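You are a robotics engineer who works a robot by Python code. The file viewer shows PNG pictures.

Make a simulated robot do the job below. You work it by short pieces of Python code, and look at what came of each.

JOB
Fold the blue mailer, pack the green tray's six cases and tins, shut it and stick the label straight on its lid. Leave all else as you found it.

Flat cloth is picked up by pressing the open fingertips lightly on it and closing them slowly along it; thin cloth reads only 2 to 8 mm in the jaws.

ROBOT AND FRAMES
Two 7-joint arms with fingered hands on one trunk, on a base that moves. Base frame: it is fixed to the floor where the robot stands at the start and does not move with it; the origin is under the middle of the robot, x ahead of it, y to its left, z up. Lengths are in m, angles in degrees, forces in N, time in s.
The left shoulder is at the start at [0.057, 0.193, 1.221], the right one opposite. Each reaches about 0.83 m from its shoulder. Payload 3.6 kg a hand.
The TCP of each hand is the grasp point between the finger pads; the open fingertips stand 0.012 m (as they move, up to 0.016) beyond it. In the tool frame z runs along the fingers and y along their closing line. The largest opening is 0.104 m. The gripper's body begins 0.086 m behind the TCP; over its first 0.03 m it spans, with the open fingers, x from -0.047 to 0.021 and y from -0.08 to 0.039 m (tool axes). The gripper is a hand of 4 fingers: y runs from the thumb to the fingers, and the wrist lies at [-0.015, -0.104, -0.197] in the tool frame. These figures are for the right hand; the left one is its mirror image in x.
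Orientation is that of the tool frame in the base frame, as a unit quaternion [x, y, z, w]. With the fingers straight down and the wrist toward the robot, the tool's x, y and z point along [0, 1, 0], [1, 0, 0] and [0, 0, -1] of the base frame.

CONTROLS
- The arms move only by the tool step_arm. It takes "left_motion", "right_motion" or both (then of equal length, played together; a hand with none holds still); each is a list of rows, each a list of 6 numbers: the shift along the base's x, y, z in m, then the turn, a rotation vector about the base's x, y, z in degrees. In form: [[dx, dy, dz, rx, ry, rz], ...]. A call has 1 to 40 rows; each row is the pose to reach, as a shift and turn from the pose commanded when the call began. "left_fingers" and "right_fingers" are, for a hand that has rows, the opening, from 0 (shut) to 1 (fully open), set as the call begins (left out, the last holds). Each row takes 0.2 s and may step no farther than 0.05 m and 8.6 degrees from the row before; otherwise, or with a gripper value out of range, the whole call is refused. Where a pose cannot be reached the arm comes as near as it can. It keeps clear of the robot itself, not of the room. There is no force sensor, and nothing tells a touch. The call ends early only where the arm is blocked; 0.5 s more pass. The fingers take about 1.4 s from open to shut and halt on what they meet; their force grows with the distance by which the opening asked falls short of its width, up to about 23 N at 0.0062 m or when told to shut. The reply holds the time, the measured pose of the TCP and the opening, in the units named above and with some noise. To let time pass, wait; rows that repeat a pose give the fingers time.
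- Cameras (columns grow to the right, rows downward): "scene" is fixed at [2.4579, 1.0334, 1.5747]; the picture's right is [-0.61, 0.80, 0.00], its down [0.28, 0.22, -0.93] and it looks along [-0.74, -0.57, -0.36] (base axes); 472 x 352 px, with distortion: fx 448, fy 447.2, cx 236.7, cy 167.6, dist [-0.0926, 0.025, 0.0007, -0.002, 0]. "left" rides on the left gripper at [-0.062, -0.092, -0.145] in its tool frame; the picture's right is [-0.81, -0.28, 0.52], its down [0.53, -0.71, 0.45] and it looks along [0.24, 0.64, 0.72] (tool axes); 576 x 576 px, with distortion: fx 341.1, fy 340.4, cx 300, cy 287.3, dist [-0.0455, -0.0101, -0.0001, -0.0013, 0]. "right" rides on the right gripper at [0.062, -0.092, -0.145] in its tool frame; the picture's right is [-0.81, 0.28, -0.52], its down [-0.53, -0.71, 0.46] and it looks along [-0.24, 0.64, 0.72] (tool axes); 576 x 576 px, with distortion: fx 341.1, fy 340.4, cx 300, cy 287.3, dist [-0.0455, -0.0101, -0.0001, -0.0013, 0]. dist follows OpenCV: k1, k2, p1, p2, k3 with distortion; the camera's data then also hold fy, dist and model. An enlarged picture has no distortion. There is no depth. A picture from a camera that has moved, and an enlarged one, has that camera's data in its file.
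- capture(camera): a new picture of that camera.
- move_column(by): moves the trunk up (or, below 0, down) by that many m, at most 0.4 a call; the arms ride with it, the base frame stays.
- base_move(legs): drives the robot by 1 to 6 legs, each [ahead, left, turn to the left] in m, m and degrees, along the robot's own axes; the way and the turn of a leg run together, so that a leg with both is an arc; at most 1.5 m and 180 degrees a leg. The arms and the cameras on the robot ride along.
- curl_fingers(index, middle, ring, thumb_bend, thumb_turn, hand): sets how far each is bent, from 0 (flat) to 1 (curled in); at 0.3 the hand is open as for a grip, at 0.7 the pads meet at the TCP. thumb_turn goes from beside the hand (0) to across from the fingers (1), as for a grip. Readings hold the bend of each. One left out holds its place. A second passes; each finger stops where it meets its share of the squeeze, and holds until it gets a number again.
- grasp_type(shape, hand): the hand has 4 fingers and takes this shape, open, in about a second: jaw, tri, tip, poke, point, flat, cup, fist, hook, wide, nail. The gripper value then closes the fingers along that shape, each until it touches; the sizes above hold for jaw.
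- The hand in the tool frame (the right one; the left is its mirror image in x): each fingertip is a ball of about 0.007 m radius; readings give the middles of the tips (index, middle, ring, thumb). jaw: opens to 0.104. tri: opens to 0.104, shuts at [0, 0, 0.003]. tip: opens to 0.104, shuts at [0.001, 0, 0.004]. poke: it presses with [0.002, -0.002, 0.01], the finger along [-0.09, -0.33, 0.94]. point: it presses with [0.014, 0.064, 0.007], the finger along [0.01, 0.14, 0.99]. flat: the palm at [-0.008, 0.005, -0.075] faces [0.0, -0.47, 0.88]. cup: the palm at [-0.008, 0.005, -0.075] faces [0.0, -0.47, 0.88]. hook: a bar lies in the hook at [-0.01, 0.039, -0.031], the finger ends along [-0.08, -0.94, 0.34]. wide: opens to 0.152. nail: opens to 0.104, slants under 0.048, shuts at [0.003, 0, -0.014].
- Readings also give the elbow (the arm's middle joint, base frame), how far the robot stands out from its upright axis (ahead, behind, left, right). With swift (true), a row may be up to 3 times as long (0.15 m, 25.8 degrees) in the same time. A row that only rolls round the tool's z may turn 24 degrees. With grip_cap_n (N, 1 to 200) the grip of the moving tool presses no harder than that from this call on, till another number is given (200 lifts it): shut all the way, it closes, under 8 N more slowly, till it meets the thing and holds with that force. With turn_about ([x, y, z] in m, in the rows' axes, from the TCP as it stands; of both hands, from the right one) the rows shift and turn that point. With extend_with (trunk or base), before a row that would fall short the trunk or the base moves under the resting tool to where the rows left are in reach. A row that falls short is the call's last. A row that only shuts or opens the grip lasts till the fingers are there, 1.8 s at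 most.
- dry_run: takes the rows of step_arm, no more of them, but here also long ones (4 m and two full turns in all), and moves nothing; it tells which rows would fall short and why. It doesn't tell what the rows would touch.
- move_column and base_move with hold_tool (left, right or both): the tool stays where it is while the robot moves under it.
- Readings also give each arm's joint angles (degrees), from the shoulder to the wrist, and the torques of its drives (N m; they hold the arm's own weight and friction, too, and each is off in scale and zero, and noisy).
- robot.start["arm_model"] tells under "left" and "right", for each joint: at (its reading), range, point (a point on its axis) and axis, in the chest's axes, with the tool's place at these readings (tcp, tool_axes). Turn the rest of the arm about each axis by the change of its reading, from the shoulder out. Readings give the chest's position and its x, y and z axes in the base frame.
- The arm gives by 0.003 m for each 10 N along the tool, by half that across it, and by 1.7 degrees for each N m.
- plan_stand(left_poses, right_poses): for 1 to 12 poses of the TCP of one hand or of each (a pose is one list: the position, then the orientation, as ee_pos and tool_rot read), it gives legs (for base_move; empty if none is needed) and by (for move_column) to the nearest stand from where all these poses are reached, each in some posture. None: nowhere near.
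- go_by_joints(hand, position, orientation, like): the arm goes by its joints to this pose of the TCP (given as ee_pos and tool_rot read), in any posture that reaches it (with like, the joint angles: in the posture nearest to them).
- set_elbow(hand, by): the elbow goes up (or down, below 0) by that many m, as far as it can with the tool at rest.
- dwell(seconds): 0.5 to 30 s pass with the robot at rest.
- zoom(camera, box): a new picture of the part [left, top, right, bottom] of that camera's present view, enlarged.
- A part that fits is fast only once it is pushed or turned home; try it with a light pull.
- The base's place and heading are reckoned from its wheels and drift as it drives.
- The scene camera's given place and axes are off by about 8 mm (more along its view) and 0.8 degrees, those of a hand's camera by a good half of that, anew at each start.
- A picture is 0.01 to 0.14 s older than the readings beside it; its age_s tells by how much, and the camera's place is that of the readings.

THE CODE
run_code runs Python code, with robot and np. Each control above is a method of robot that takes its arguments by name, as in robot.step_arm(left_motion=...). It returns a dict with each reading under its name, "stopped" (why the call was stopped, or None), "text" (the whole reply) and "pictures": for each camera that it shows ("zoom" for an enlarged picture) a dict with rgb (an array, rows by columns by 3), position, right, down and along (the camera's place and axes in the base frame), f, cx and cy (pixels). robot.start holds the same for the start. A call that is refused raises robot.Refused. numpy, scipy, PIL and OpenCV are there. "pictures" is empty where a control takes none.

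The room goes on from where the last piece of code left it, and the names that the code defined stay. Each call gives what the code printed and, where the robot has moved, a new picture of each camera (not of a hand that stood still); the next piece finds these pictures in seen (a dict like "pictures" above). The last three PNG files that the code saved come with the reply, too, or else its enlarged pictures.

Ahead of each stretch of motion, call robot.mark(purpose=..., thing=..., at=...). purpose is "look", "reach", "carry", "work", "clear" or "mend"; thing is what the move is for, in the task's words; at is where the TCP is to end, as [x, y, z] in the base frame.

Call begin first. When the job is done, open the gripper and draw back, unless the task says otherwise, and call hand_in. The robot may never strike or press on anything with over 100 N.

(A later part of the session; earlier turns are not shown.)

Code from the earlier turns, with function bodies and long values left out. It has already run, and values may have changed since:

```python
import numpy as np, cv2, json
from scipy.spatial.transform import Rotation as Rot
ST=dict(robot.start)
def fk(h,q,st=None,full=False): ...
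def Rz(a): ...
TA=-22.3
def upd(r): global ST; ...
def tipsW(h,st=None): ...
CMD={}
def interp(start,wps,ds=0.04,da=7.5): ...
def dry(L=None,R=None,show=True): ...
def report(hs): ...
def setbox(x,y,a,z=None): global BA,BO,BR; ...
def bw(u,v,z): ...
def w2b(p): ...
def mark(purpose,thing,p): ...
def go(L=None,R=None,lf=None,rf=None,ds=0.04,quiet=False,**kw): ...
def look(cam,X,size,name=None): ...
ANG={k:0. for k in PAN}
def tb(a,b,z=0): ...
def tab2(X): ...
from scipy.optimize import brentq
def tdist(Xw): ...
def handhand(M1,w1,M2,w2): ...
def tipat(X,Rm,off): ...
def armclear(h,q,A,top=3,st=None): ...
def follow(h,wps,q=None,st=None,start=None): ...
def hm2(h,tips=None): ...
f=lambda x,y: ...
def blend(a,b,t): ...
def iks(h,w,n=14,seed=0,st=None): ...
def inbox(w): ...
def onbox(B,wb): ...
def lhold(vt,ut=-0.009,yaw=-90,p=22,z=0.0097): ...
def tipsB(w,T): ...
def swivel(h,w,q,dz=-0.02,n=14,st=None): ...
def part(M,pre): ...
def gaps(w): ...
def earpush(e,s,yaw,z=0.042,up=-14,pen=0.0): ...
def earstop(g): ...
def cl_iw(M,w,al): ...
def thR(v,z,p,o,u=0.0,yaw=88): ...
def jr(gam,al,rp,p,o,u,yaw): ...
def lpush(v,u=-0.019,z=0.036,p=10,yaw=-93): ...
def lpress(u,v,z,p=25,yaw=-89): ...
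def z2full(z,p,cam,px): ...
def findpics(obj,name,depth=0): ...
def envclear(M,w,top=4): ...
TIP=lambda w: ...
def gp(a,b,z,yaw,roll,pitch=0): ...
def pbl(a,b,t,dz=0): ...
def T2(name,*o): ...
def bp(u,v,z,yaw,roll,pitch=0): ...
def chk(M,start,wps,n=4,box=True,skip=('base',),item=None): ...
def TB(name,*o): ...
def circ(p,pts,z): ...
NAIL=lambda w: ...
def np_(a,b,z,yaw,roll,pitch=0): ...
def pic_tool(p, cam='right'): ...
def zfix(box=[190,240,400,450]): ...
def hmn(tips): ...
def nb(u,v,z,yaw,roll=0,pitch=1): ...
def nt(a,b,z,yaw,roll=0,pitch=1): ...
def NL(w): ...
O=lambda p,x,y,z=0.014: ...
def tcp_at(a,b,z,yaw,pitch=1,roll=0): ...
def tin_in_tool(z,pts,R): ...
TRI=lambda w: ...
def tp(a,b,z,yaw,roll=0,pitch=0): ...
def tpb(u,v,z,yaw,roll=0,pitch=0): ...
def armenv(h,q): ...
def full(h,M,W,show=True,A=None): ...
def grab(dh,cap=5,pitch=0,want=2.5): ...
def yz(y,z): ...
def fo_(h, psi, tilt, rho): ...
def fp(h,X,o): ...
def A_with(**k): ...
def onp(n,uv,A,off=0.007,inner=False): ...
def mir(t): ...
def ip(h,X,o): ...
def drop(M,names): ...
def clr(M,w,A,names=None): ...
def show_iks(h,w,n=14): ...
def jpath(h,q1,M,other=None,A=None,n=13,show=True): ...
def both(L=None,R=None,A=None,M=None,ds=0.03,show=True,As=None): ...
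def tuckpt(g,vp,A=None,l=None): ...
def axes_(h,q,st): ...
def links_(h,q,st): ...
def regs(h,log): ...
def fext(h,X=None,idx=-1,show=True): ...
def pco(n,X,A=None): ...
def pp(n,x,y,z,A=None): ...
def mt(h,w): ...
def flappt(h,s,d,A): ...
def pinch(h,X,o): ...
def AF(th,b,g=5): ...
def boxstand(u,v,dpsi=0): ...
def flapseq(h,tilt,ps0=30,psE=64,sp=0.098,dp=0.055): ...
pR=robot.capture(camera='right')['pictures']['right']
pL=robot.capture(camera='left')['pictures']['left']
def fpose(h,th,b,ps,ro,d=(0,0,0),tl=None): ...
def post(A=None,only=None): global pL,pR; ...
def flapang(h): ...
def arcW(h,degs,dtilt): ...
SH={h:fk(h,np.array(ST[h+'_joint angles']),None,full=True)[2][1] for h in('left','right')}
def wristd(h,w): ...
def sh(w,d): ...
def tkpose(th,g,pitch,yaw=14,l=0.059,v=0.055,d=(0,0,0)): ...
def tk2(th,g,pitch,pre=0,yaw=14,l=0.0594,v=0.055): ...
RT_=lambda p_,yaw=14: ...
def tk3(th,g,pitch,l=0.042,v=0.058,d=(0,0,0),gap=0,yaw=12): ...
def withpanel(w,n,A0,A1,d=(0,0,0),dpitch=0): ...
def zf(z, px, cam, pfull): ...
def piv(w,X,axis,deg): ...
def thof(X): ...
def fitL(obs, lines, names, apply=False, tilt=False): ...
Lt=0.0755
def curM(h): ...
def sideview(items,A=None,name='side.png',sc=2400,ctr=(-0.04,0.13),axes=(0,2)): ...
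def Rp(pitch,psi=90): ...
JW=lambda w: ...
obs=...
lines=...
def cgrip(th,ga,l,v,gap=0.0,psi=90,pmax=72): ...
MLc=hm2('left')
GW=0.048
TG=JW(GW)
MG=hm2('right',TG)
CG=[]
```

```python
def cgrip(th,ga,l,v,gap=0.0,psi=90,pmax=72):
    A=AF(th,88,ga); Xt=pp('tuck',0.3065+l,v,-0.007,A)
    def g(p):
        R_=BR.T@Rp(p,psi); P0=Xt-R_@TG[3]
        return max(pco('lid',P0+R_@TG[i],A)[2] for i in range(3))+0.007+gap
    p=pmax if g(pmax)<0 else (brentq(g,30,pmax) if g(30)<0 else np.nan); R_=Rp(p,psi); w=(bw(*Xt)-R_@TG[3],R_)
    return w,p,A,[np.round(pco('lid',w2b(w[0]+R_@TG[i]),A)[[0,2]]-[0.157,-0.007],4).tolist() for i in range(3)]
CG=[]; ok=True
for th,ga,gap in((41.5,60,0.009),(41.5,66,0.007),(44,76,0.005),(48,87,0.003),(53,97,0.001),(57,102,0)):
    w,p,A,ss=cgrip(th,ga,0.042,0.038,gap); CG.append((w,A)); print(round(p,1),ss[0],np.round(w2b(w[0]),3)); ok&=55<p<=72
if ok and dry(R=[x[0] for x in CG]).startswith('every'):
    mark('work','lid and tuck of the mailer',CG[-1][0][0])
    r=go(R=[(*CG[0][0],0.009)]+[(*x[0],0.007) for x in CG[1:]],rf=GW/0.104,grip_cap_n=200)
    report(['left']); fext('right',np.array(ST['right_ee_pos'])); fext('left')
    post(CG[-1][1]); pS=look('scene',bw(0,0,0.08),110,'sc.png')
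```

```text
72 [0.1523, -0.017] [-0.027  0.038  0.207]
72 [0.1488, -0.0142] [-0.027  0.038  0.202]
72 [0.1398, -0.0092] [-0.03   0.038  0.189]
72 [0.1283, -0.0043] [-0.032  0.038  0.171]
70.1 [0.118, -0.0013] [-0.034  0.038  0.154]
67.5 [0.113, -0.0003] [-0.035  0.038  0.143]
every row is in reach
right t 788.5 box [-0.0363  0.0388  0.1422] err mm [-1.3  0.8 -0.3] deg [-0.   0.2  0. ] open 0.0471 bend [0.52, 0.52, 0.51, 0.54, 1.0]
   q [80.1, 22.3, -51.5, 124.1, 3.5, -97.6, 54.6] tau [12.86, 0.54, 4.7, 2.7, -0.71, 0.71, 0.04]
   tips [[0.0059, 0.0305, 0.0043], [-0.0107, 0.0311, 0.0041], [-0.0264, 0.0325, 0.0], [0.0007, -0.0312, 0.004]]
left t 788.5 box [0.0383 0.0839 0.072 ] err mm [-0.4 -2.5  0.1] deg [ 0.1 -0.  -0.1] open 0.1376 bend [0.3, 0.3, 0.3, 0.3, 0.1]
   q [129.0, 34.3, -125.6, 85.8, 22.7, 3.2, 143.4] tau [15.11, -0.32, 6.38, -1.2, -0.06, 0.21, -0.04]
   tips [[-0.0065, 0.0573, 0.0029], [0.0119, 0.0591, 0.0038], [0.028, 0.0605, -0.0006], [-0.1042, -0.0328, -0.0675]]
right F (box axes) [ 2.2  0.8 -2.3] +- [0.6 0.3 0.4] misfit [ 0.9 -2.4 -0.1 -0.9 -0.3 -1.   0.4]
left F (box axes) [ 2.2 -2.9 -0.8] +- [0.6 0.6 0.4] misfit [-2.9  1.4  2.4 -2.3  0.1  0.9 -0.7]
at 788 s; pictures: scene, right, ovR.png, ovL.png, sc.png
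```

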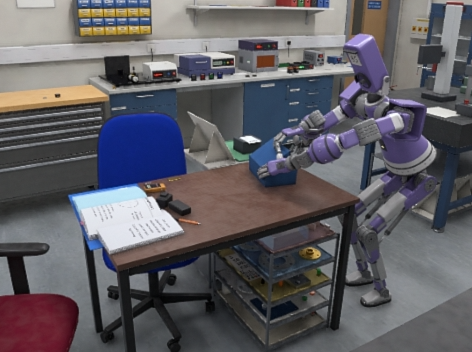

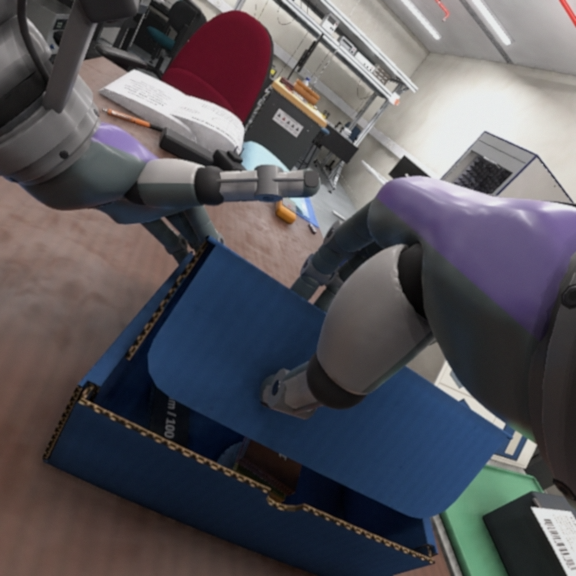

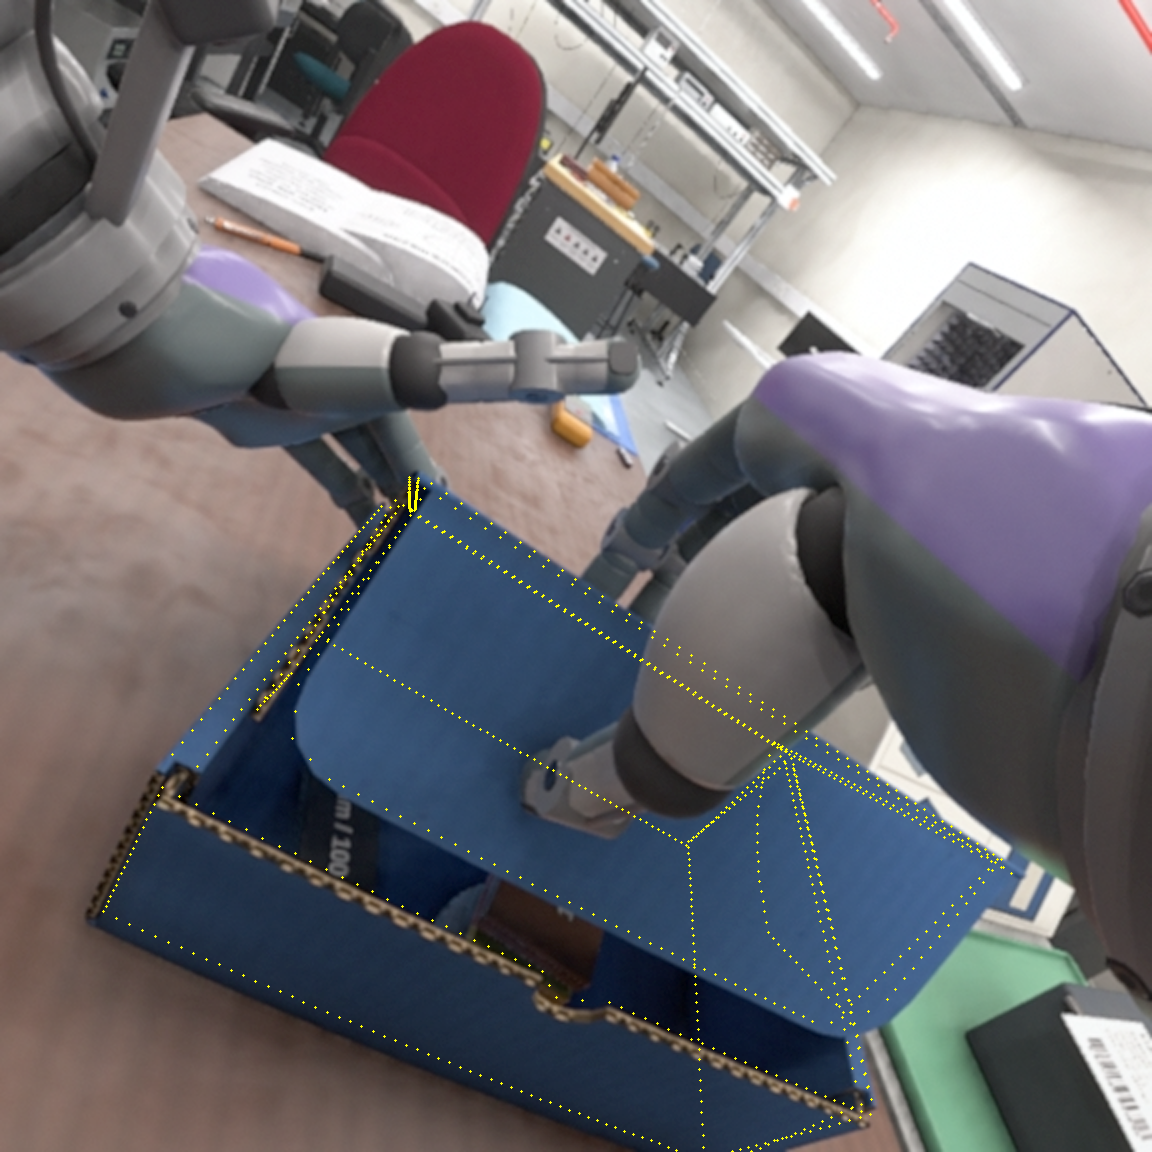

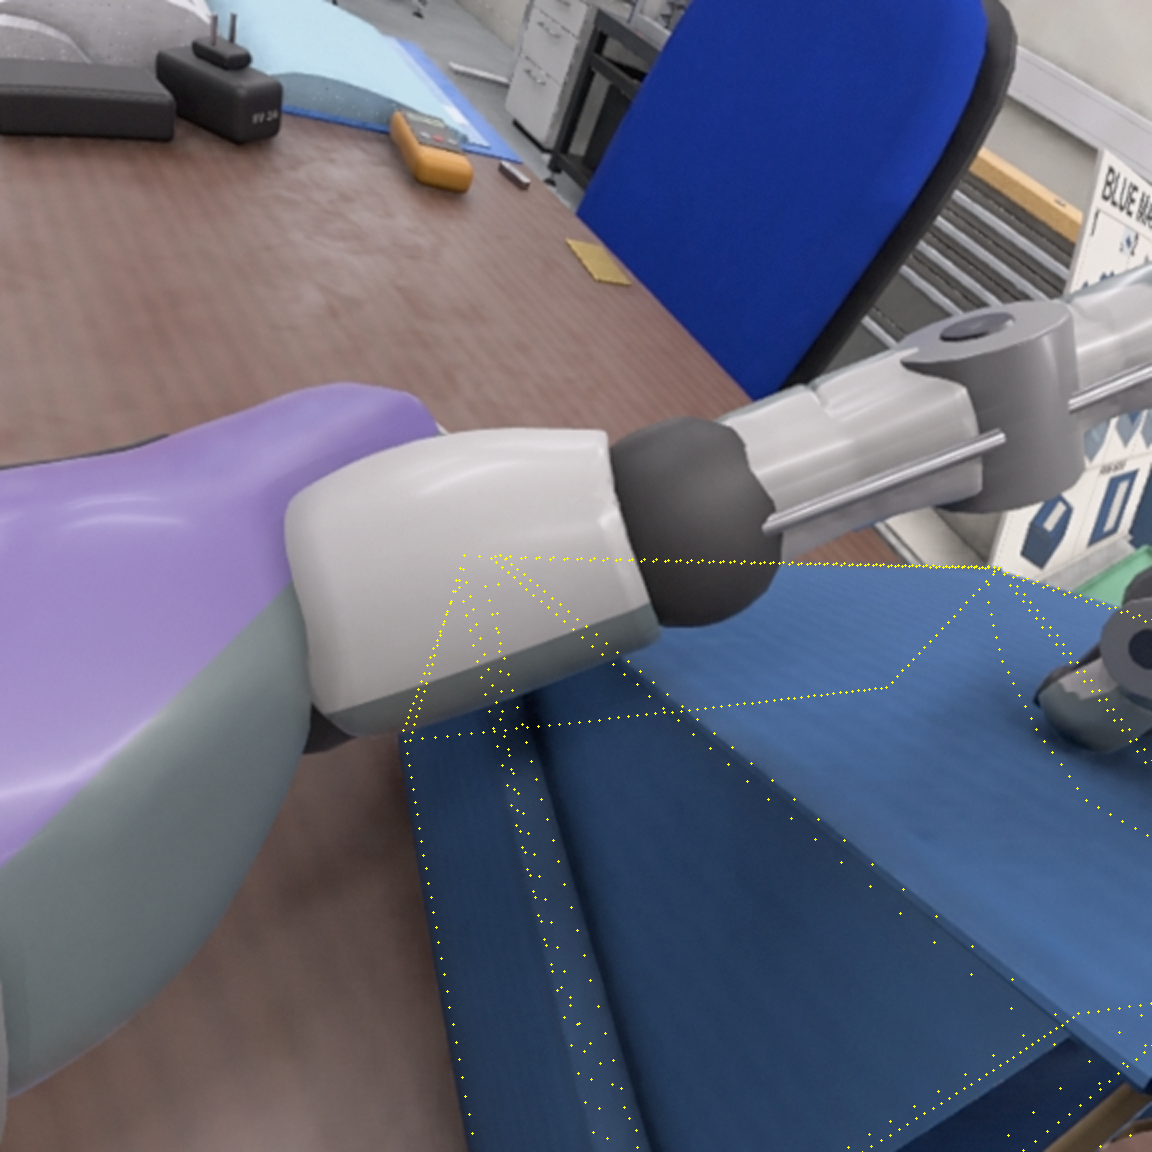

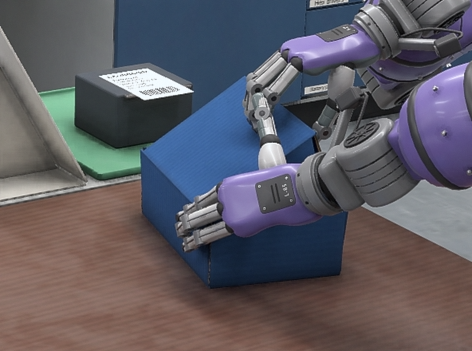

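```python
CG2=[]; ok=True
for th,ga,gap in((61,101,0),(65,98,0),(69.5,92,0)):
    w,p,A,ss=cgrip(th,ga,0.041,0.038,gap); CG2.append((w,A)); print(round(p,1),ss[0],np.round(w2b(w[0]),3),'edge',np.round(pp('tuck',0.382,0,0,A)[[0,2]],4),clr(MG,w,A,['front'])); ok&=50<p<=72
if ok and dry(R=[x[0] for x in CG2]).startswith('every'):
    mark('work','lid and tuck of the mailer',CG2[-1][0][0])
    r=go(R=[(*x[0],0.006) for x in CG2])
    fext('right',np.array(ST['right_ee_pos']))
    post(CG2[-1][1]); pS=look('scene',bw(0,0,0.08),110,'sc.png')
```

```text
65.0 [0.1126, -0.0003] [-0.039  0.038  0.135] edge [-0.0705  0.0834] (31.8, 'front', 'thumbT')
61.1 [0.1146, -0.0003] [-0.044  0.038  0.127] edge [-0.074   0.0737] (21.3, 'front', 'thumbT')
57.4 [0.1183, -0.0003] [-0.051  0.038  0.118] edge [-0.0804  0.0635] (9.6, 'front', 'thumbT')
every row is in reach
right t 790.2 box [-0.0517  0.0377  0.1178] err mm [-1.  -0.3 -0.4] deg [-0.   0.1  0.2] open 0.0491 bend [0.51, 0.51, 0.51, 0.51, 1.0]
   q [72.1, 26.5, -58.2, 128.8, -13.5, -89.5, 60.3] tau [11.07, 0.58, 4.49, 3.41, -0.59, 0.27, -0.02]
   tips [[0.0062, 0.0316, 0.0043], [-0.0097, 0.0317, 0.0044], [-0.0264, 0.0325, 0.0], [0.0005, -0.0317, 0.0032]]
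right F (box axes) [-0.2 -0.3 -2.1] +- [0.7 0.3 0.4] misfit [ 0.3 -0.7 -0.9 -0.3 -0.8 -0.3  0.2]
at 790 s; pictures: scene, right, ovR.png, ovL.png, sc.png
```

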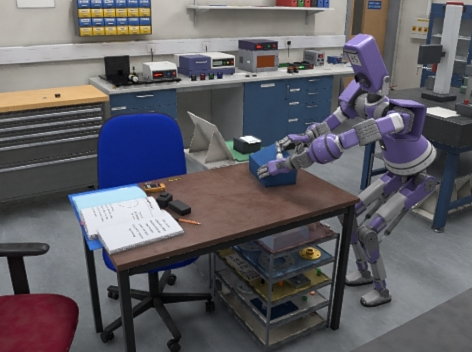

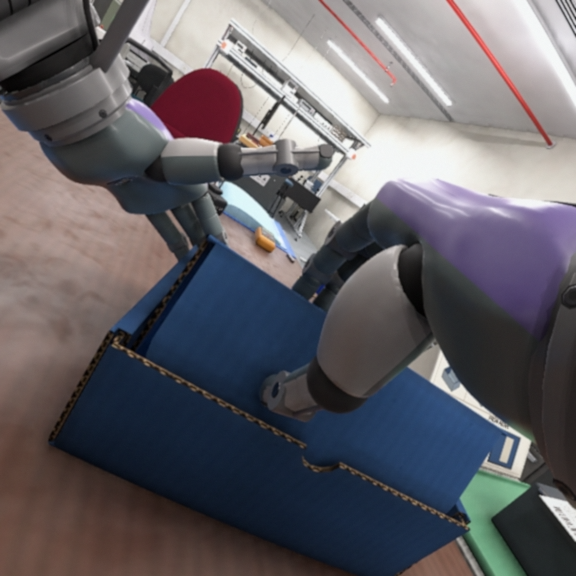

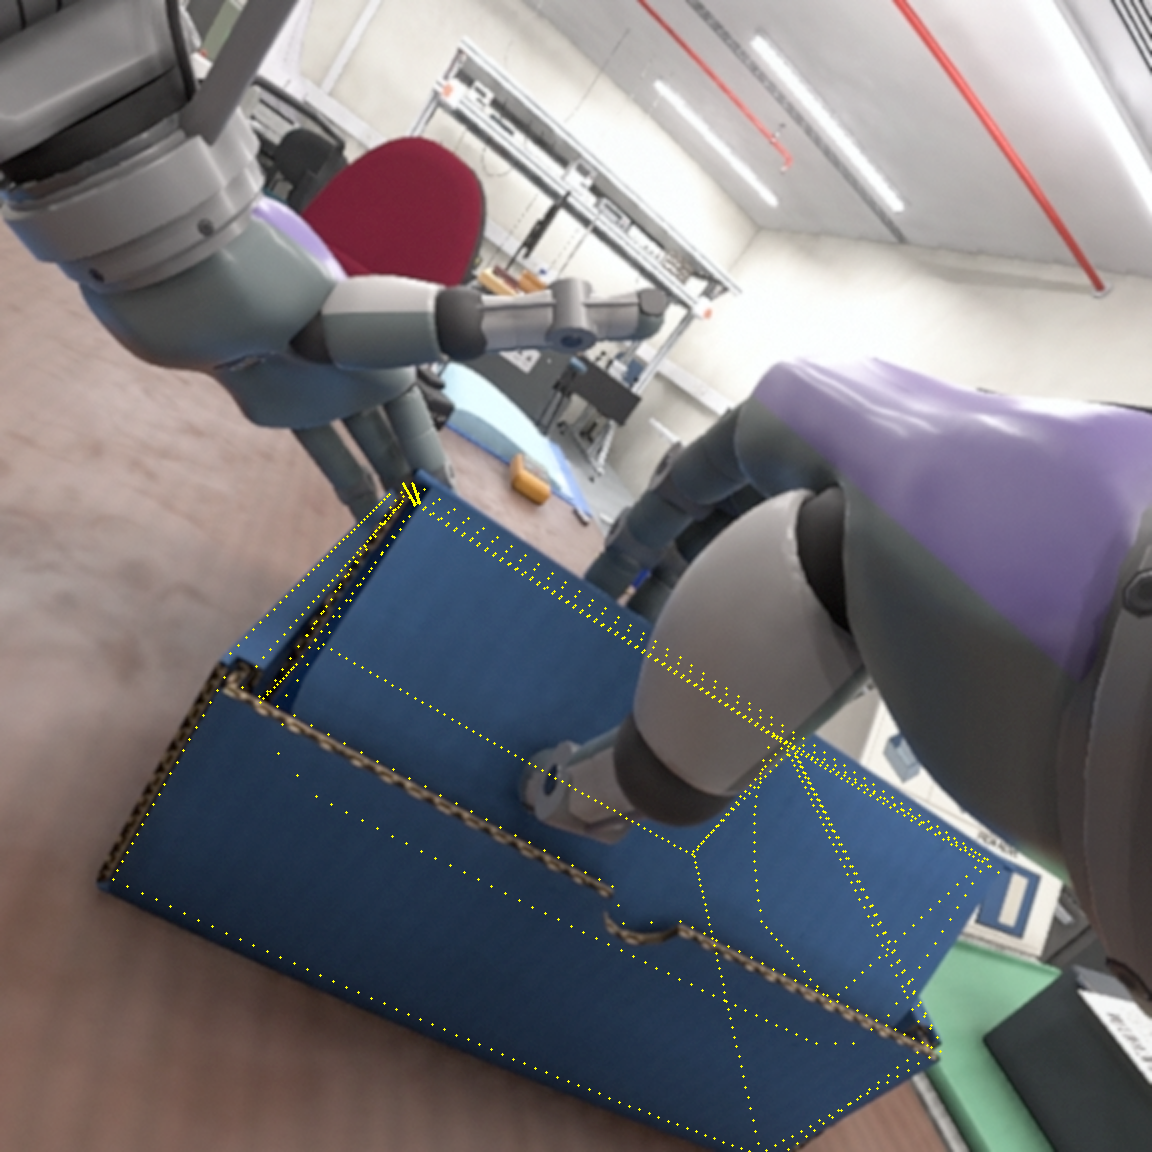

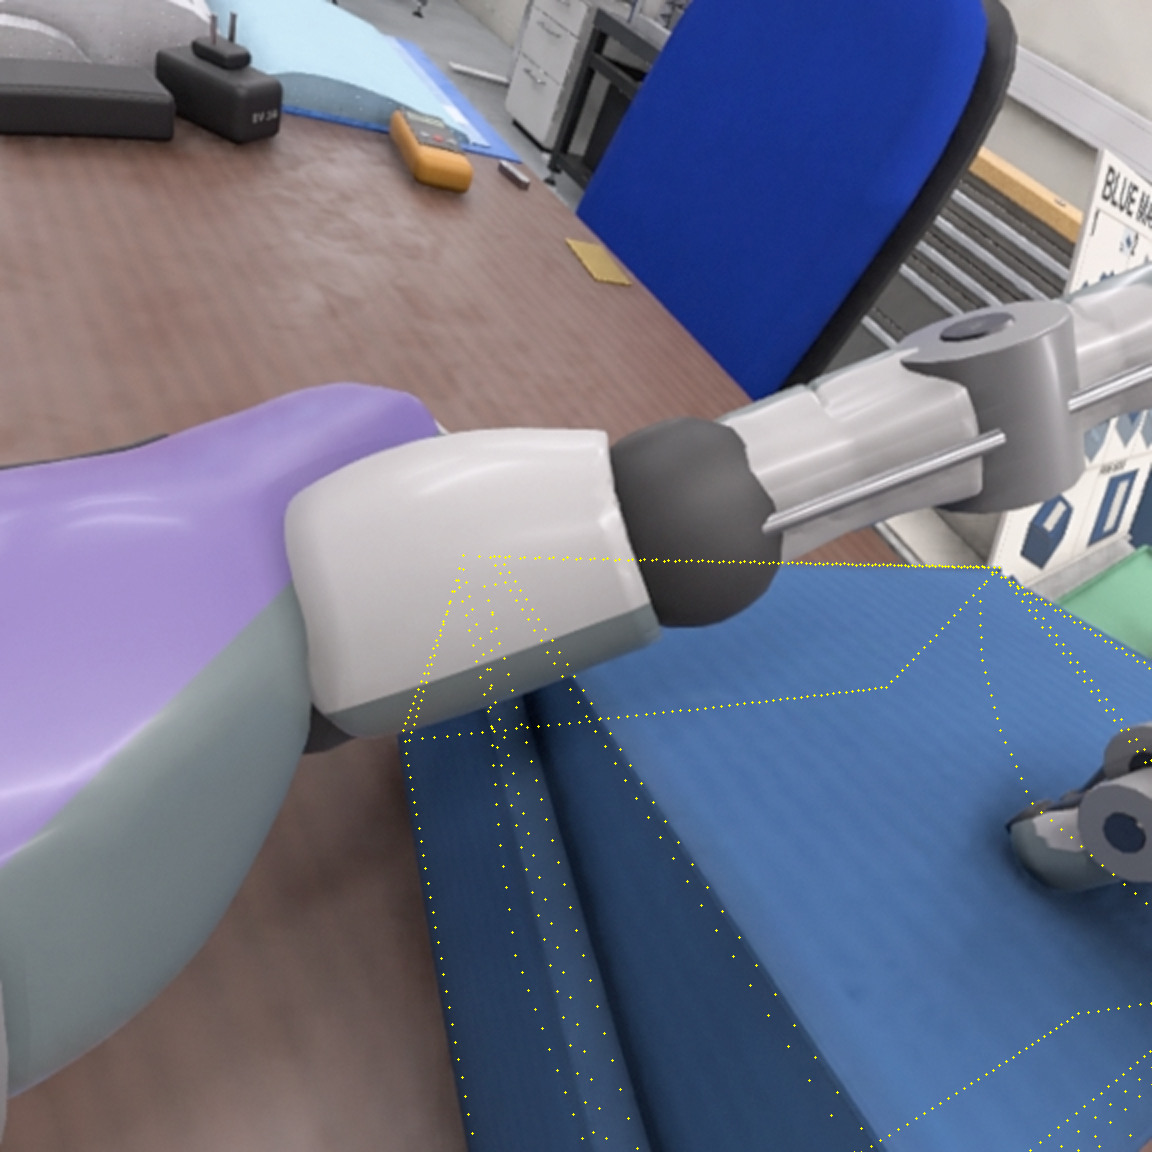

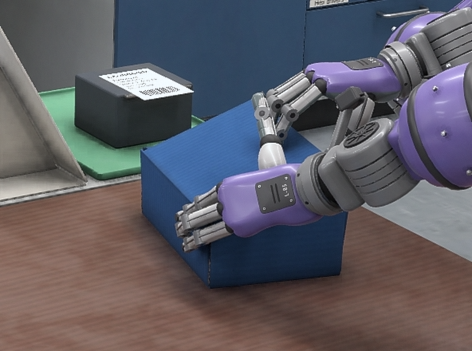

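```python
A69=AF(69.5,88,92); OFFI=np.array([-0.002,0.0316,0.0043])
Xc=pco('lid',w2b(CMD['right'][0]+CMD['right'][1]@OFFI),A69); print(Xc)
def lidpress(th,pitch,extra=0.0):
    A=AF(th,88,90); return tipat(bw(*pp('lid',Xc[0],Xc[1],Xc[2]+extra,A)),Rp(pitch),OFFI)
wa=lidpress(69.5,70); wb=lidpress(75,68); wc=lidpress(81,65)
MO_=hm2('right',np.r_[TG[:3],[[0,-0.06,0.002]]])
print(clr(MG,wa,A69,['front','tuck']),[clr(MO_,w,AF(t,88,88),['front','tuck']) for w,t in((wa,69.5),(wb,75),(wc,81),(lidpress(90,62),90))],handhand(MLc,CMD['left'],MG,wa))
if dry(R=[wa,wb,wc]).startswith('every'):
    mark('work','lid of the mailer',wc[0])
    r=go(R=[wa],quiet=True)
    r=upd(robot.curl_fingers(hand='right',thumb_bend=0.28)); report(['right'])
    if ST['right_fingertips'][3][1]<-0.05:
        r=go(R=[(*wb,0.006),(*wc,0.006)])
    fext('right',tipsW('right')[1])
    post(AF(81,88,87)); pS=look('scene',bw(0,0,0.08),110,'sc.png')
```

```text
[ 0.2743  0.036  -0.0073]
(9.6, 'tuck', 'thumbT') [(23.1, 'front', 'thumbT'), (19.7, 'front', 'thumbT'), (21.6, 'front', 'thumbT'), (24.2, 'tuck', 'indexT')] (39, 'thumbT', 'index3')
every row is in reach
right t 792.0 box [-0.0533  0.0381  0.1236] err mm [-0.3  0.1 -1.2] deg [-0.1 -0.2  0.2] open 0.0754 bend [0.52, 0.51, 0.51, 0.33, 1.0]
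   q [77.6, 22.9, -52.4, 126.3, 3.0, -98.9, 55.4] tau [12.72, -0.22, 4.51, 3.42, -0.53, 0.38, 0.02]
   tips [[0.0062, 0.0306, 0.004], [-0.0114, 0.0308, 0.0048], [-0.0264, 0.0325, 0.0], [-0.0046, -0.0604, 0.0001]]
right t 793.6 box [-0.0598  0.0361  0.1014] err mm [ 0.1 -1.9  1.5] deg [-0.1 -0.2  0.1] open 0.0756 bend [0.53, 0.52, 0.51, 0.33, 1.0]
   q [72.4, 25.6, -56.3, 128.0, -6.4, -93.1, 58.6] tau [10.9, 0.71, 4.14, 3.49, -0.52, 0.32, 0.05]
   tips [[0.0057, 0.0292, 0.0045], [-0.0114, 0.0308, 0.0048], [-0.0264, 0.0325, 0.0], [-0.0046, -0.0604, 0.0001]]
right F (box axes) [-0.4  0.  -2.1] +- [0.7 0.2 0.4] misfit [ 1.  -1.8  0.6 -0.5  0.5 -0.5 -1. ]
at 794 s; pictures: scene, right, ovR.png, ovL.png, sc.png
```

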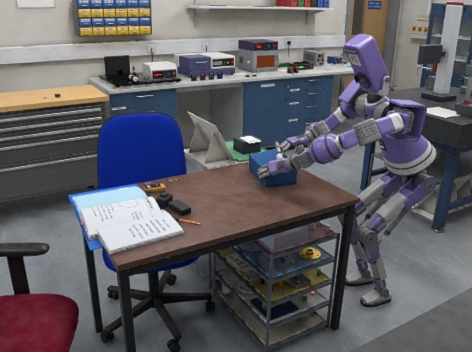

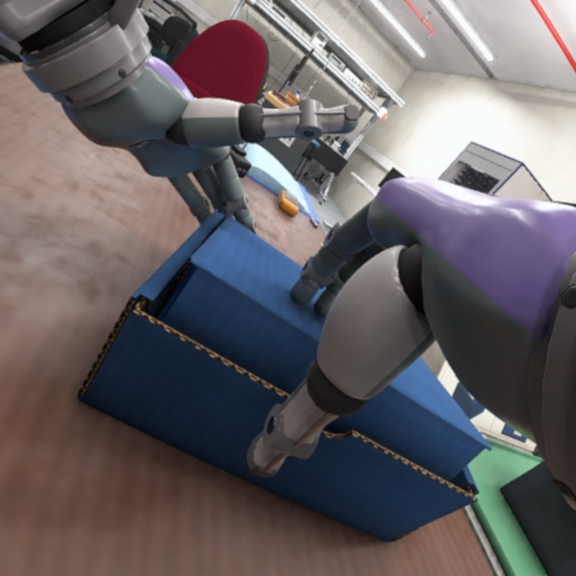

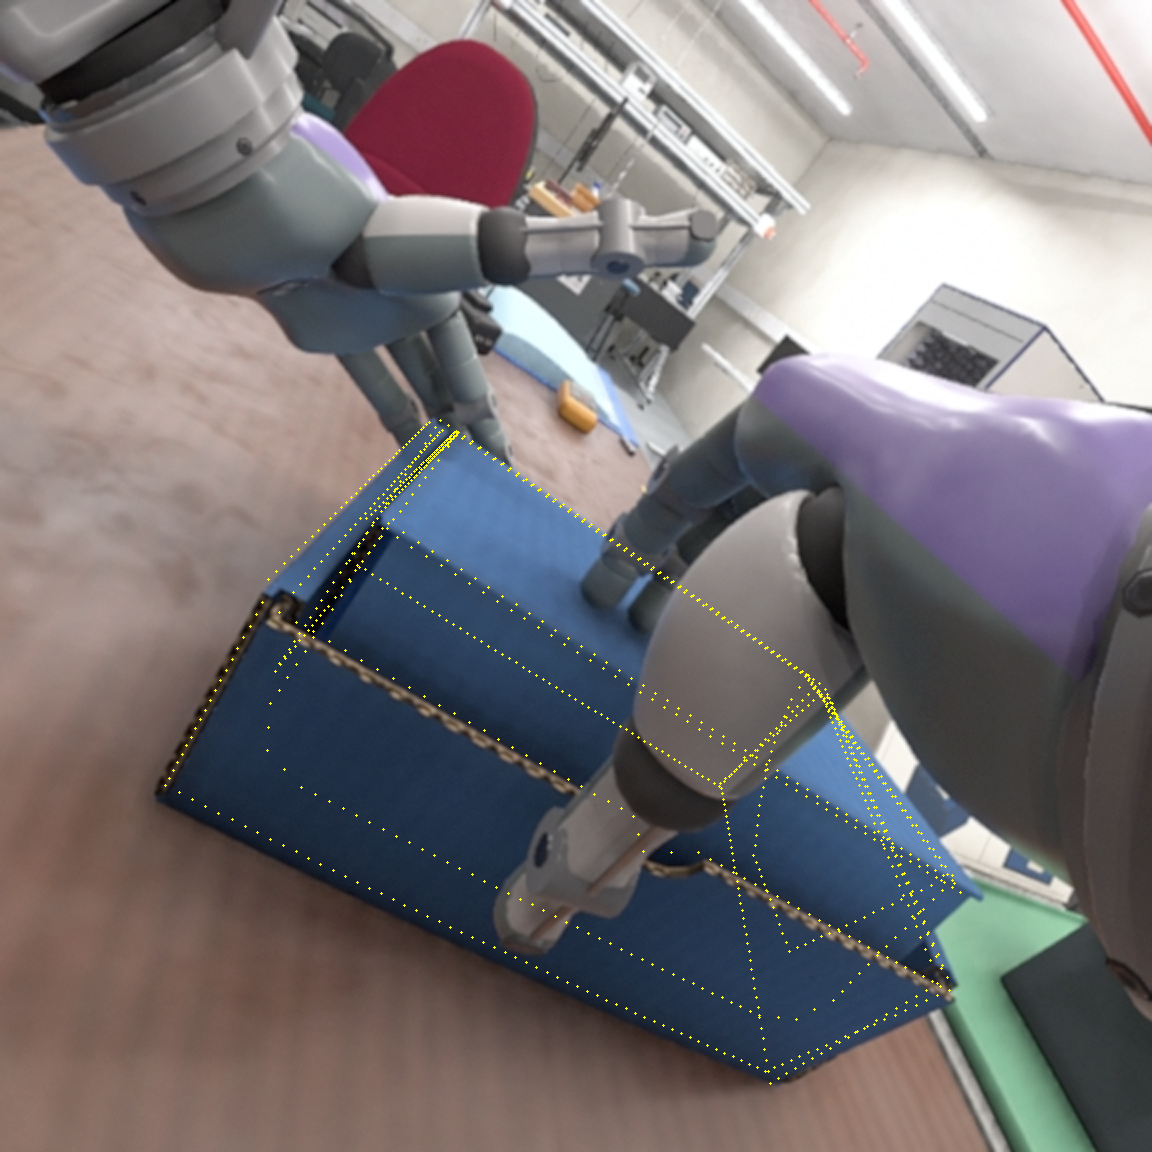

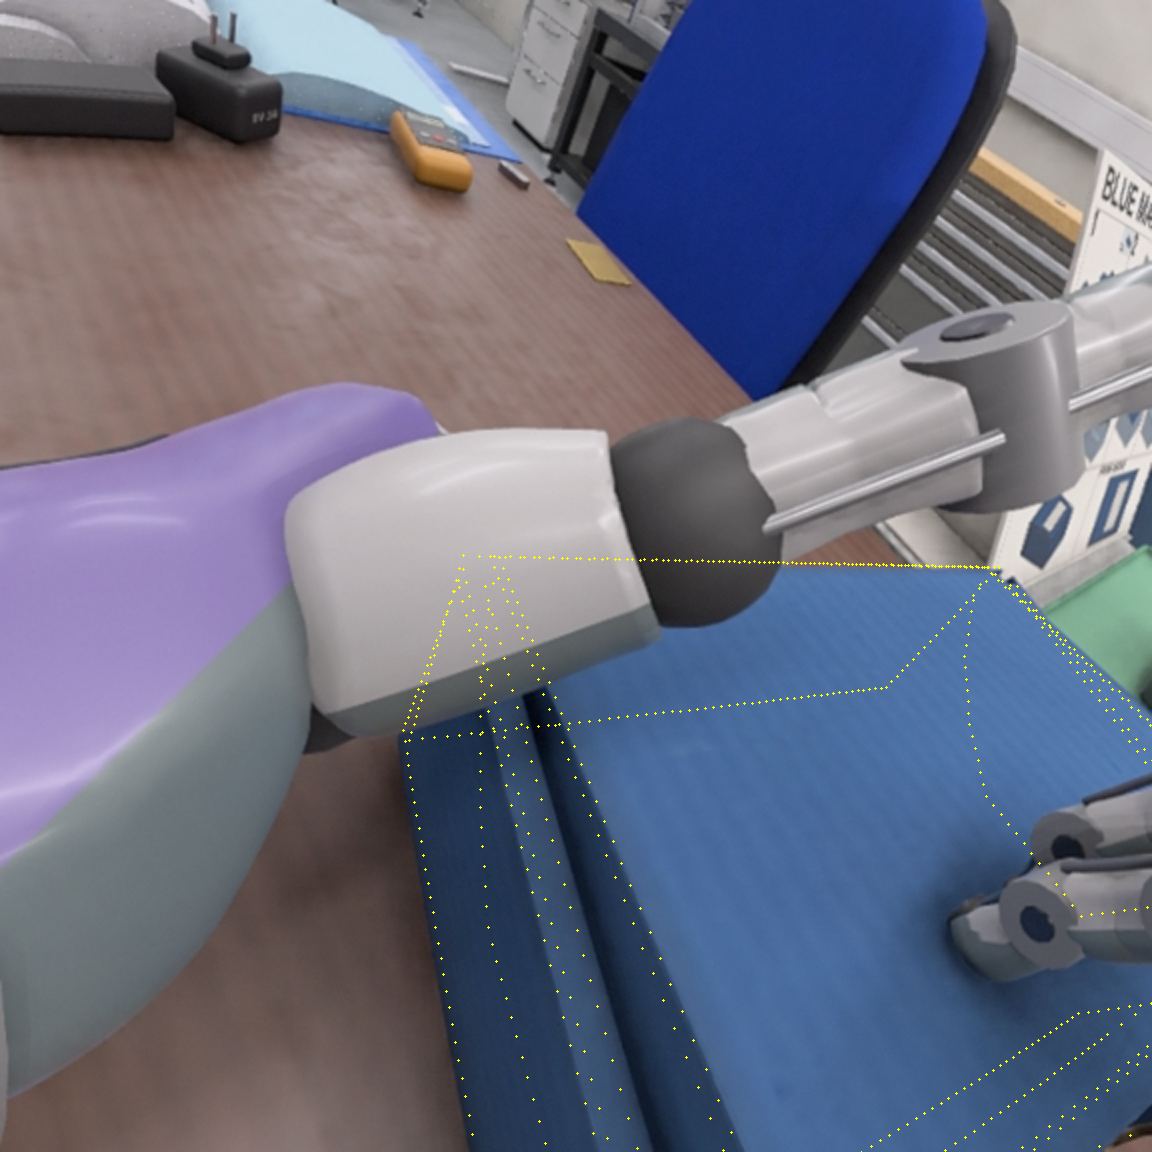

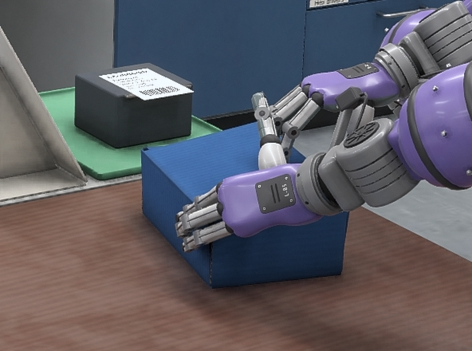

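```python
W_=[(*lidpress(86,63),0.006),(*lidpress(90,62),0.004),(*lidpress(93,62),0.003)]
if dry(R=[w[:2] for w in W_]).startswith('every'):
    mark('work','lid of the mailer',W_[-1][0])
    r=go(R=W_)
    fext('right',tipsW('right')[1]); print(np.round(w2b(np.array(tipsW('right'))),4))
    post(AF(91,88,83)); pS=look('scene',bw(0,0,0.08),110,'sc.png')
```

```text
every row is in reach
right t 795.5 box [-0.0625  0.0376  0.0762] err mm [ 0.  -0.4  2.3] deg [ 0.1 -0.7  0.1] open 0.0748 bend [0.53, 0.52, 0.51, 0.33, 1.0]
   q [68.1, 27.2, -59.2, 127.1, -14.1, -87.5, 61.8] tau [8.93, 0.97, 2.78, 2.93, 0.03, 0.21, 0.07]
   tips [[0.0057, 0.0292, 0.0045], [-0.0121, 0.0316, 0.004], [-0.0264, 0.0325, 0.0], [-0.0046, -0.0604, 0.0001]]
right F (box axes) [ 0.4  1.  -5.5] +- [0.7 0.2 0.4] misfit [ 0.7 -2.   2.4  0.2  1.9 -0.6 -1.4]
[[-0.0348  0.0434  0.0863]
 [-0.0329  0.0256  0.0879]
 [-0.034   0.0113  0.0918]
 [-0.1155  0.033   0.0471]]
at 796 s; pictures: scene, right, ovR.png, ovL.png, sc.png
```

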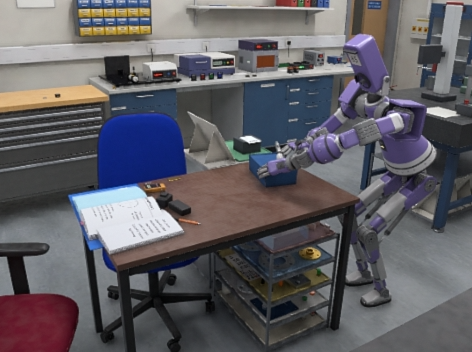

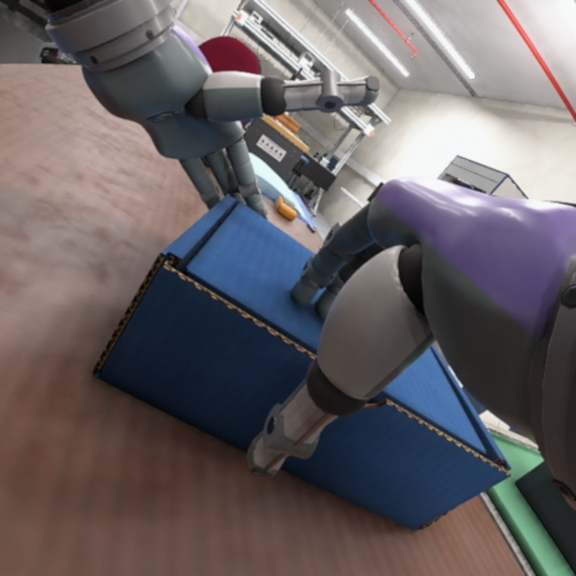

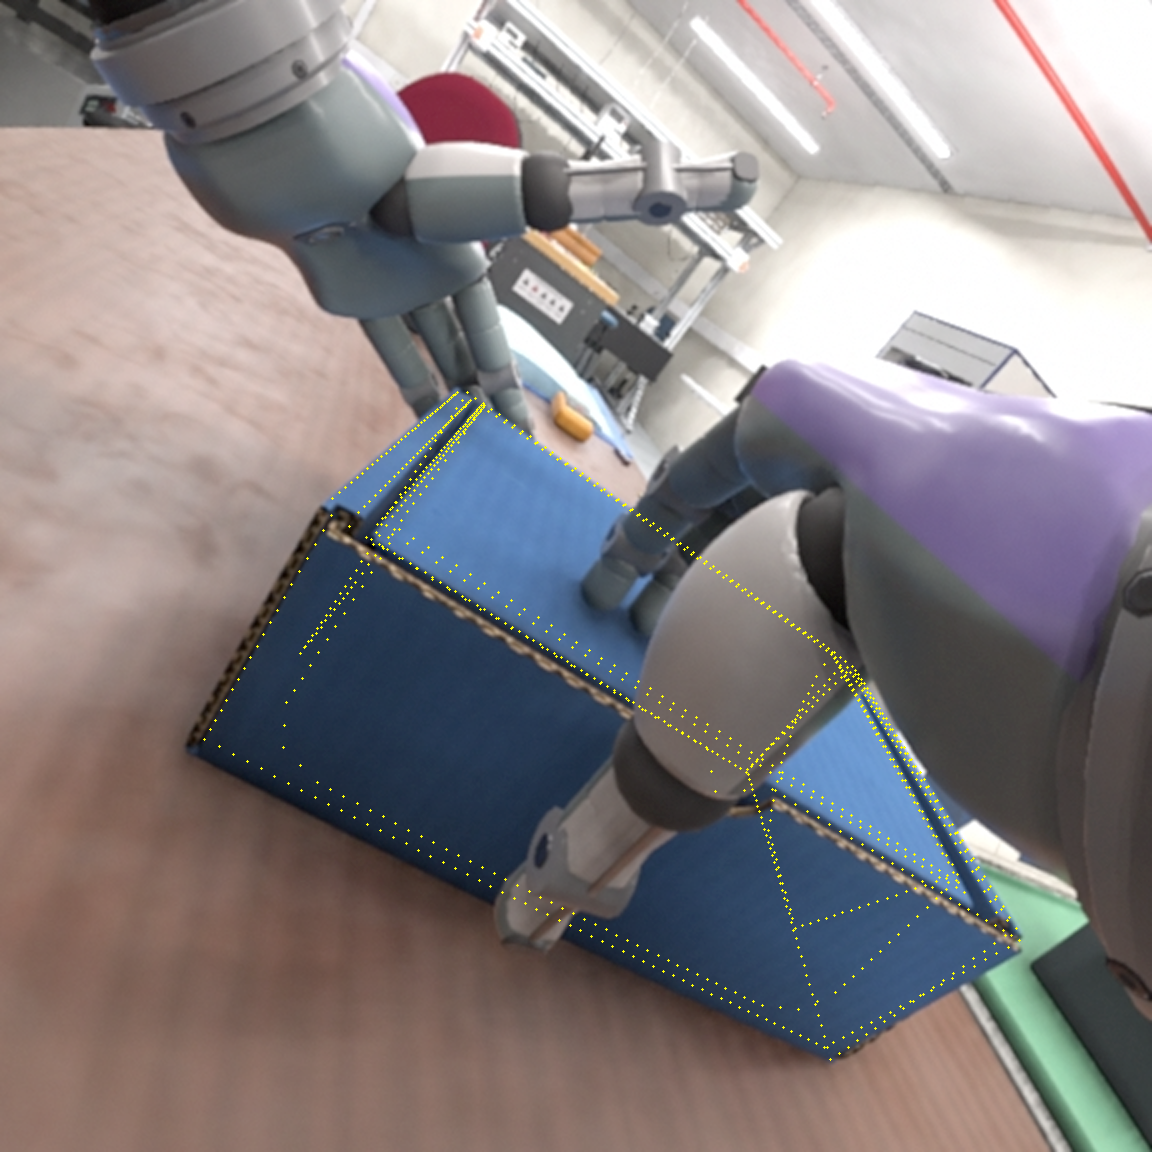

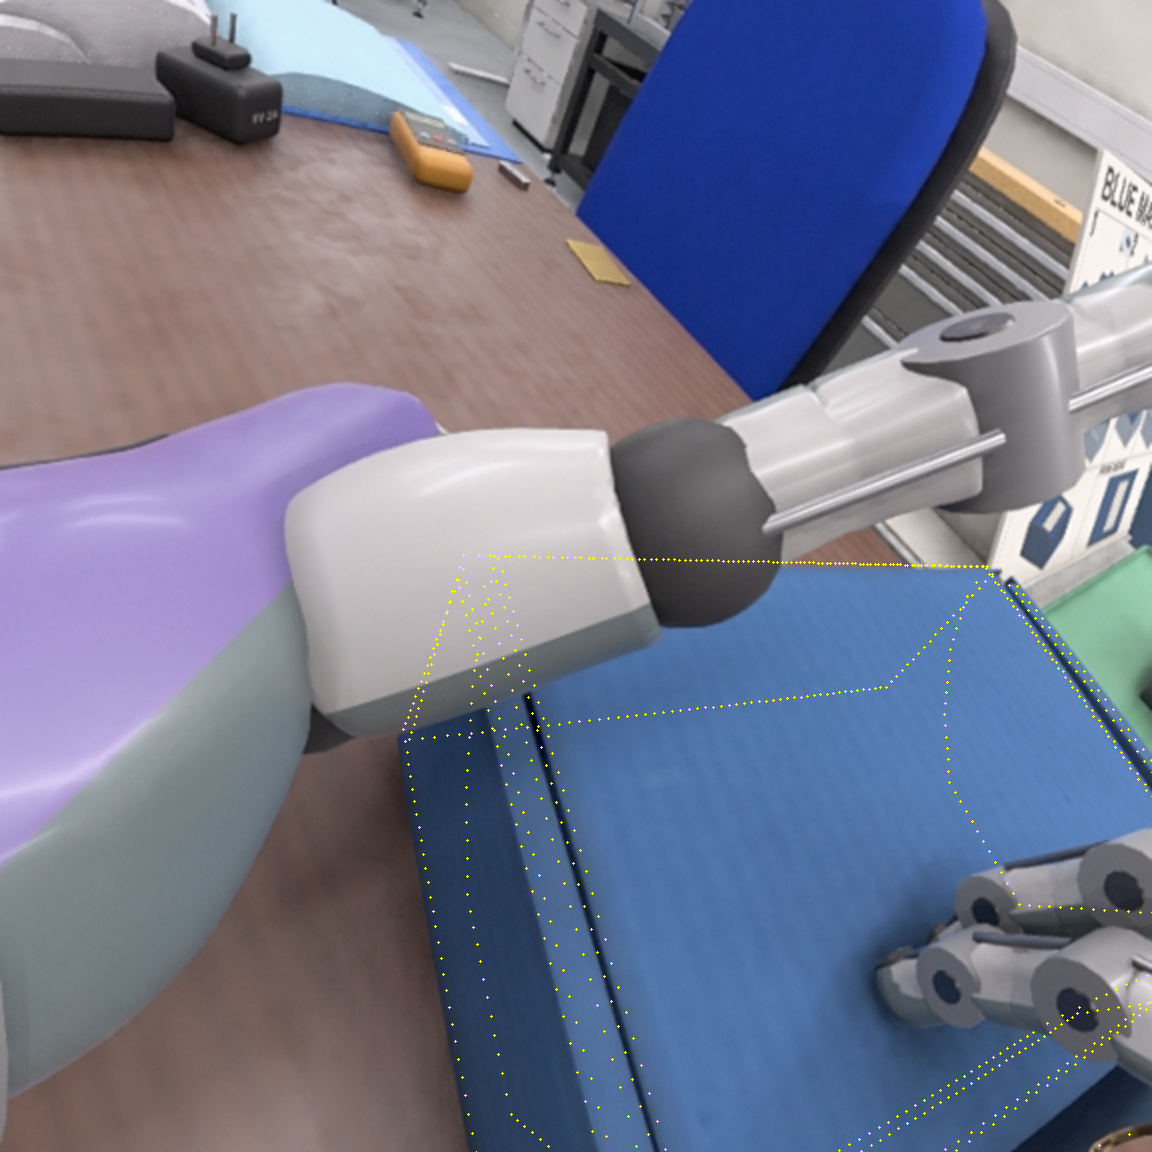

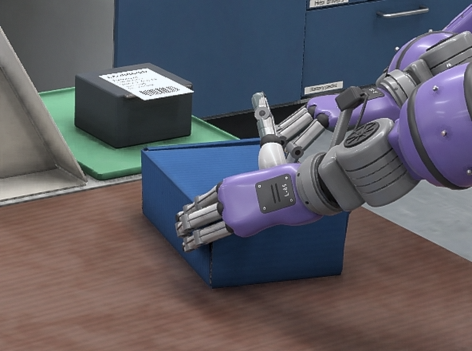

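```python
ANG.update(AF(92,88,82))
def TU(hd,p,roll=0):
    hd_,p_=np.radians([hd,p]); z=np.array([np.cos(hd_)*np.cos(p_),np.sin(hd_)*np.cos(p_),-np.sin(p_)]); y=np.array([-np.cos(hd_)*np.sin(p_),-np.sin(hd_)*np.sin(p_),-np.cos(p_)])
    return Rz(TA)@np.array([np.cross(y,z),y,z]).T@Rz(roll)
PHI=BA-TA
for h in('left','right'):
    P_=fk(h,np.array(ST[h+'_joint angles']),None,full=True)[2]; SH[h]=P_[1]; print(h,'shoulder',np.round(tab2(P_[1]),3))
wp=(tb(0.116,-0.083,0.080),TU(-90,8)); wl_=(bw(-0.037,-0.019,0.117),TU(PHI,20))
for h in('left','right'):
    for nm,w in(('pick',wp),('lay',wl_)):
        print(h,nm,round(wristd(h,w),3),[np.round(q).astype(int).tolist() for q in iks(h,w,n=10)])
print(ST['trunk travel left (down, up)'],ST['robot x, y, heading'],ST['stands out'])
```

```text
left shoulder [-0.212  0.614  0.33 ]
right shoulder [-0.309  0.241  0.33 ]
left pick 0.616 []
left lay 0.444 [[125, 2, -100, 96, -123, 85, 100], [108, 2, -83, 96, 42, -99, -92], [80, -10, -53, 96, 4, -112, -124]]
right pick 0.478 [[69, 1, 4, 86, -44, -99, -125], [110, 45, -90, 86, -139, 101, 118], [69, 11, -7, 86, 148, 106, 64], [-46, 142, 52, 86, 62, -85, -49], [94, 42, -66, 86, 26, -108, -73]]
right lay 0.342 [[108, 38, -81, 122, 46, -90, -100], [102, 37, -74, 122, -137, 94, 76], [78, 25, -46, 122, 27, -109, -125], [-43, 145, 67, 122, 55, -71, -84], [55, -17, -12, 122, 161, 112, 1]]
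[-0.3, 0.236] [0.2903, 0.33, -37.1] [0.709, 0.284, 0.428, 0.384]
at 796 s; pictures: none, as the robot has not moved
```

```python
def slerpR(R0_,R1,t): return Rot.from_rotvec(Rot.from_matrix(R1@R0_.T).as_rotvec()*t).as_matrix()@R0_
c=CMD['right']; Rk=TU(-90,10)
print('turn',np.degrees(np.linalg.norm(Rot.from_matrix(Rk@c[1].T).as_rotvec())))
r1=(sh(c,(-0.004,0,0.03))[0],c[1]); r2=(sh(c,(-0.01,-0.03,0.085))[0],slerpR(c[1],Rk,0.15))
r3=(tb(0.125,0.08,0.19),slerpR(c[1],Rk,0.6)); r4=(tb(0.116,-0.015,0.135),Rk); r5=(tb(0.116,-0.045,0.083),Rk); r6=(tb(0.116,-0.083,0.080),Rk)
cl=CMD['left']
l1=(sh(cl,(0.012,0.005,0.03))[0],cl[1]); l2=(sh(cl,(0.012,0.0,0.085))[0],fo_('left',5,42,0)); l3=(bw(0.05,0.065,0.175),fo_('left',25,55,0))
MJ30=hm2('right',JW(0.03)); MJ0L=hm2('left',mir(JW(0.0)))
Mx={'left':hm2('left'),'right':hm2('right')}
both(L=[l1,l2],R=[r1,r2],M=Mx)
sv=dict(CMD); q=follow('right',[r1,r2,r3,r4,r5,r6])
for (qq,e,an),w in zip(q,[r1,r2,r3,r4,r5,r6]): print(np.round(qq).astype(int),round(float(e),1),round(float(an),1),clr(MJ30,w,ANG),envclear(MJ30,w,2),armclear('right',qq,ANG,1)[0],int((tdist(MJ30[1]@w[1].T+w[0])-MJ30[2]).min()*1000))
for (qq,e,an) in follow('left',[l1,l2,l3]): print(np.round(qq).astype(int),round(float(e),1),round(float(an),1))
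dry(R=[r1,r2,r3,r4,r5,r6]); dry(L=[l1,l2,l3])
```

```text
turn 137.22763501250677
0 [('l', (7.9, 'back', 'indexT'), None, 136, 132, 49, 0.0), ('r', (12.1, 'lid', 'indexT'), None, 124, 158, 53, 0.0)] (77, 'thumb6', 'index3')
1 [('l', (13.0, 'back', 'middleT'), None, 148, 141, 61, 0.0), ('r', (27.1, 'lid', 'indexT'), None, 127, 164, 68, 0.0)] (81, 'thumb6', 'index3')
2 [('l', (17.0, 'back', 'ringT'), None, 167, 150, 79, 0.0), ('r', (33.2, 'front', 'thumbT'), None, 130, 164, 90, 0.0)] (81, 'thumb6', 'index3')
3 [('l', (30.3, 'lid', 'ringT'), None, 193, 161, 104, 0.0), ('r', (48.6, 'front', 'thumbT'), None, 133, 164, 113, 0.0)] (78, 'thumb6', 'index3')
4 [('l', (51.1, 'lid', 'ringT'), None, 217, 174, 129, 0.0), ('r', (67.3, 'front', 'thumbT'), None, 139, 167, 137, 0.0)] (76, 'thumb6', 'index2')
{'left': [147, 33, -133, 98, 28, -13, 149], 'right': [84, 27, -50, 131, 17, -105, 41]}
[ 71  26 -57 130 -11 -93  59] 0.0 0.0 (0.5, 'front', 'thumbT') [(283, 'rimL', 'ringT'), (293, 'rimB', 'ring7')] [(164, 'front', 6)] 83
[  84   27  -50  131   17 -105   41] 0.0 0.0 (61.2, 'front', 'thumbT') [(287, 'rimL', 'ringT'), (293, 'easel', 'ring7')] [(167, 'front', 3)] 143
[ 107   40  -55  106   54 -113  -18] 0.0 0.0 (80.7, 'stR', 'index6') [(174, 'label', 'middleT'), (186, 'rimL', 'indexT')] [(224, 'front', 4)] 163
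[ 115   41  -88   94   48 -113  -57] 0.0 0.0 (54.5, 'owR', 'palm') [(58, 'label', 'middleT'), (77, 'rimL', 'middle5')] [(138, 'stR', 8)] 83
[ 111   42  -90   90   44 -105  -58] 0.0 0.0 (51.7, 'stR', 'ringw') [(19, 'rimL', 'middle5'), (24, 'label', 'thumbT')] [(84, 'stR', 9)] 31
[ 111   45  -91   86   43 -100  -62] 0.0 0.0 (73.1, 'owR', 'ringw') [(13, 'label', 'thumbT'), (15, 'disp', 'middleT')] [(86, 'stR', 9)] 28
[ 135   33 -130   85   24    6  147] 0.0 0.0
[ 147   33 -133   98   28  -13  149] 0.0 0.0
[ 160   14 -139  101   55  -37  151] 0.0 0.0
every row is in reach
every row is in reach
at 796 s; pictures: scene
```

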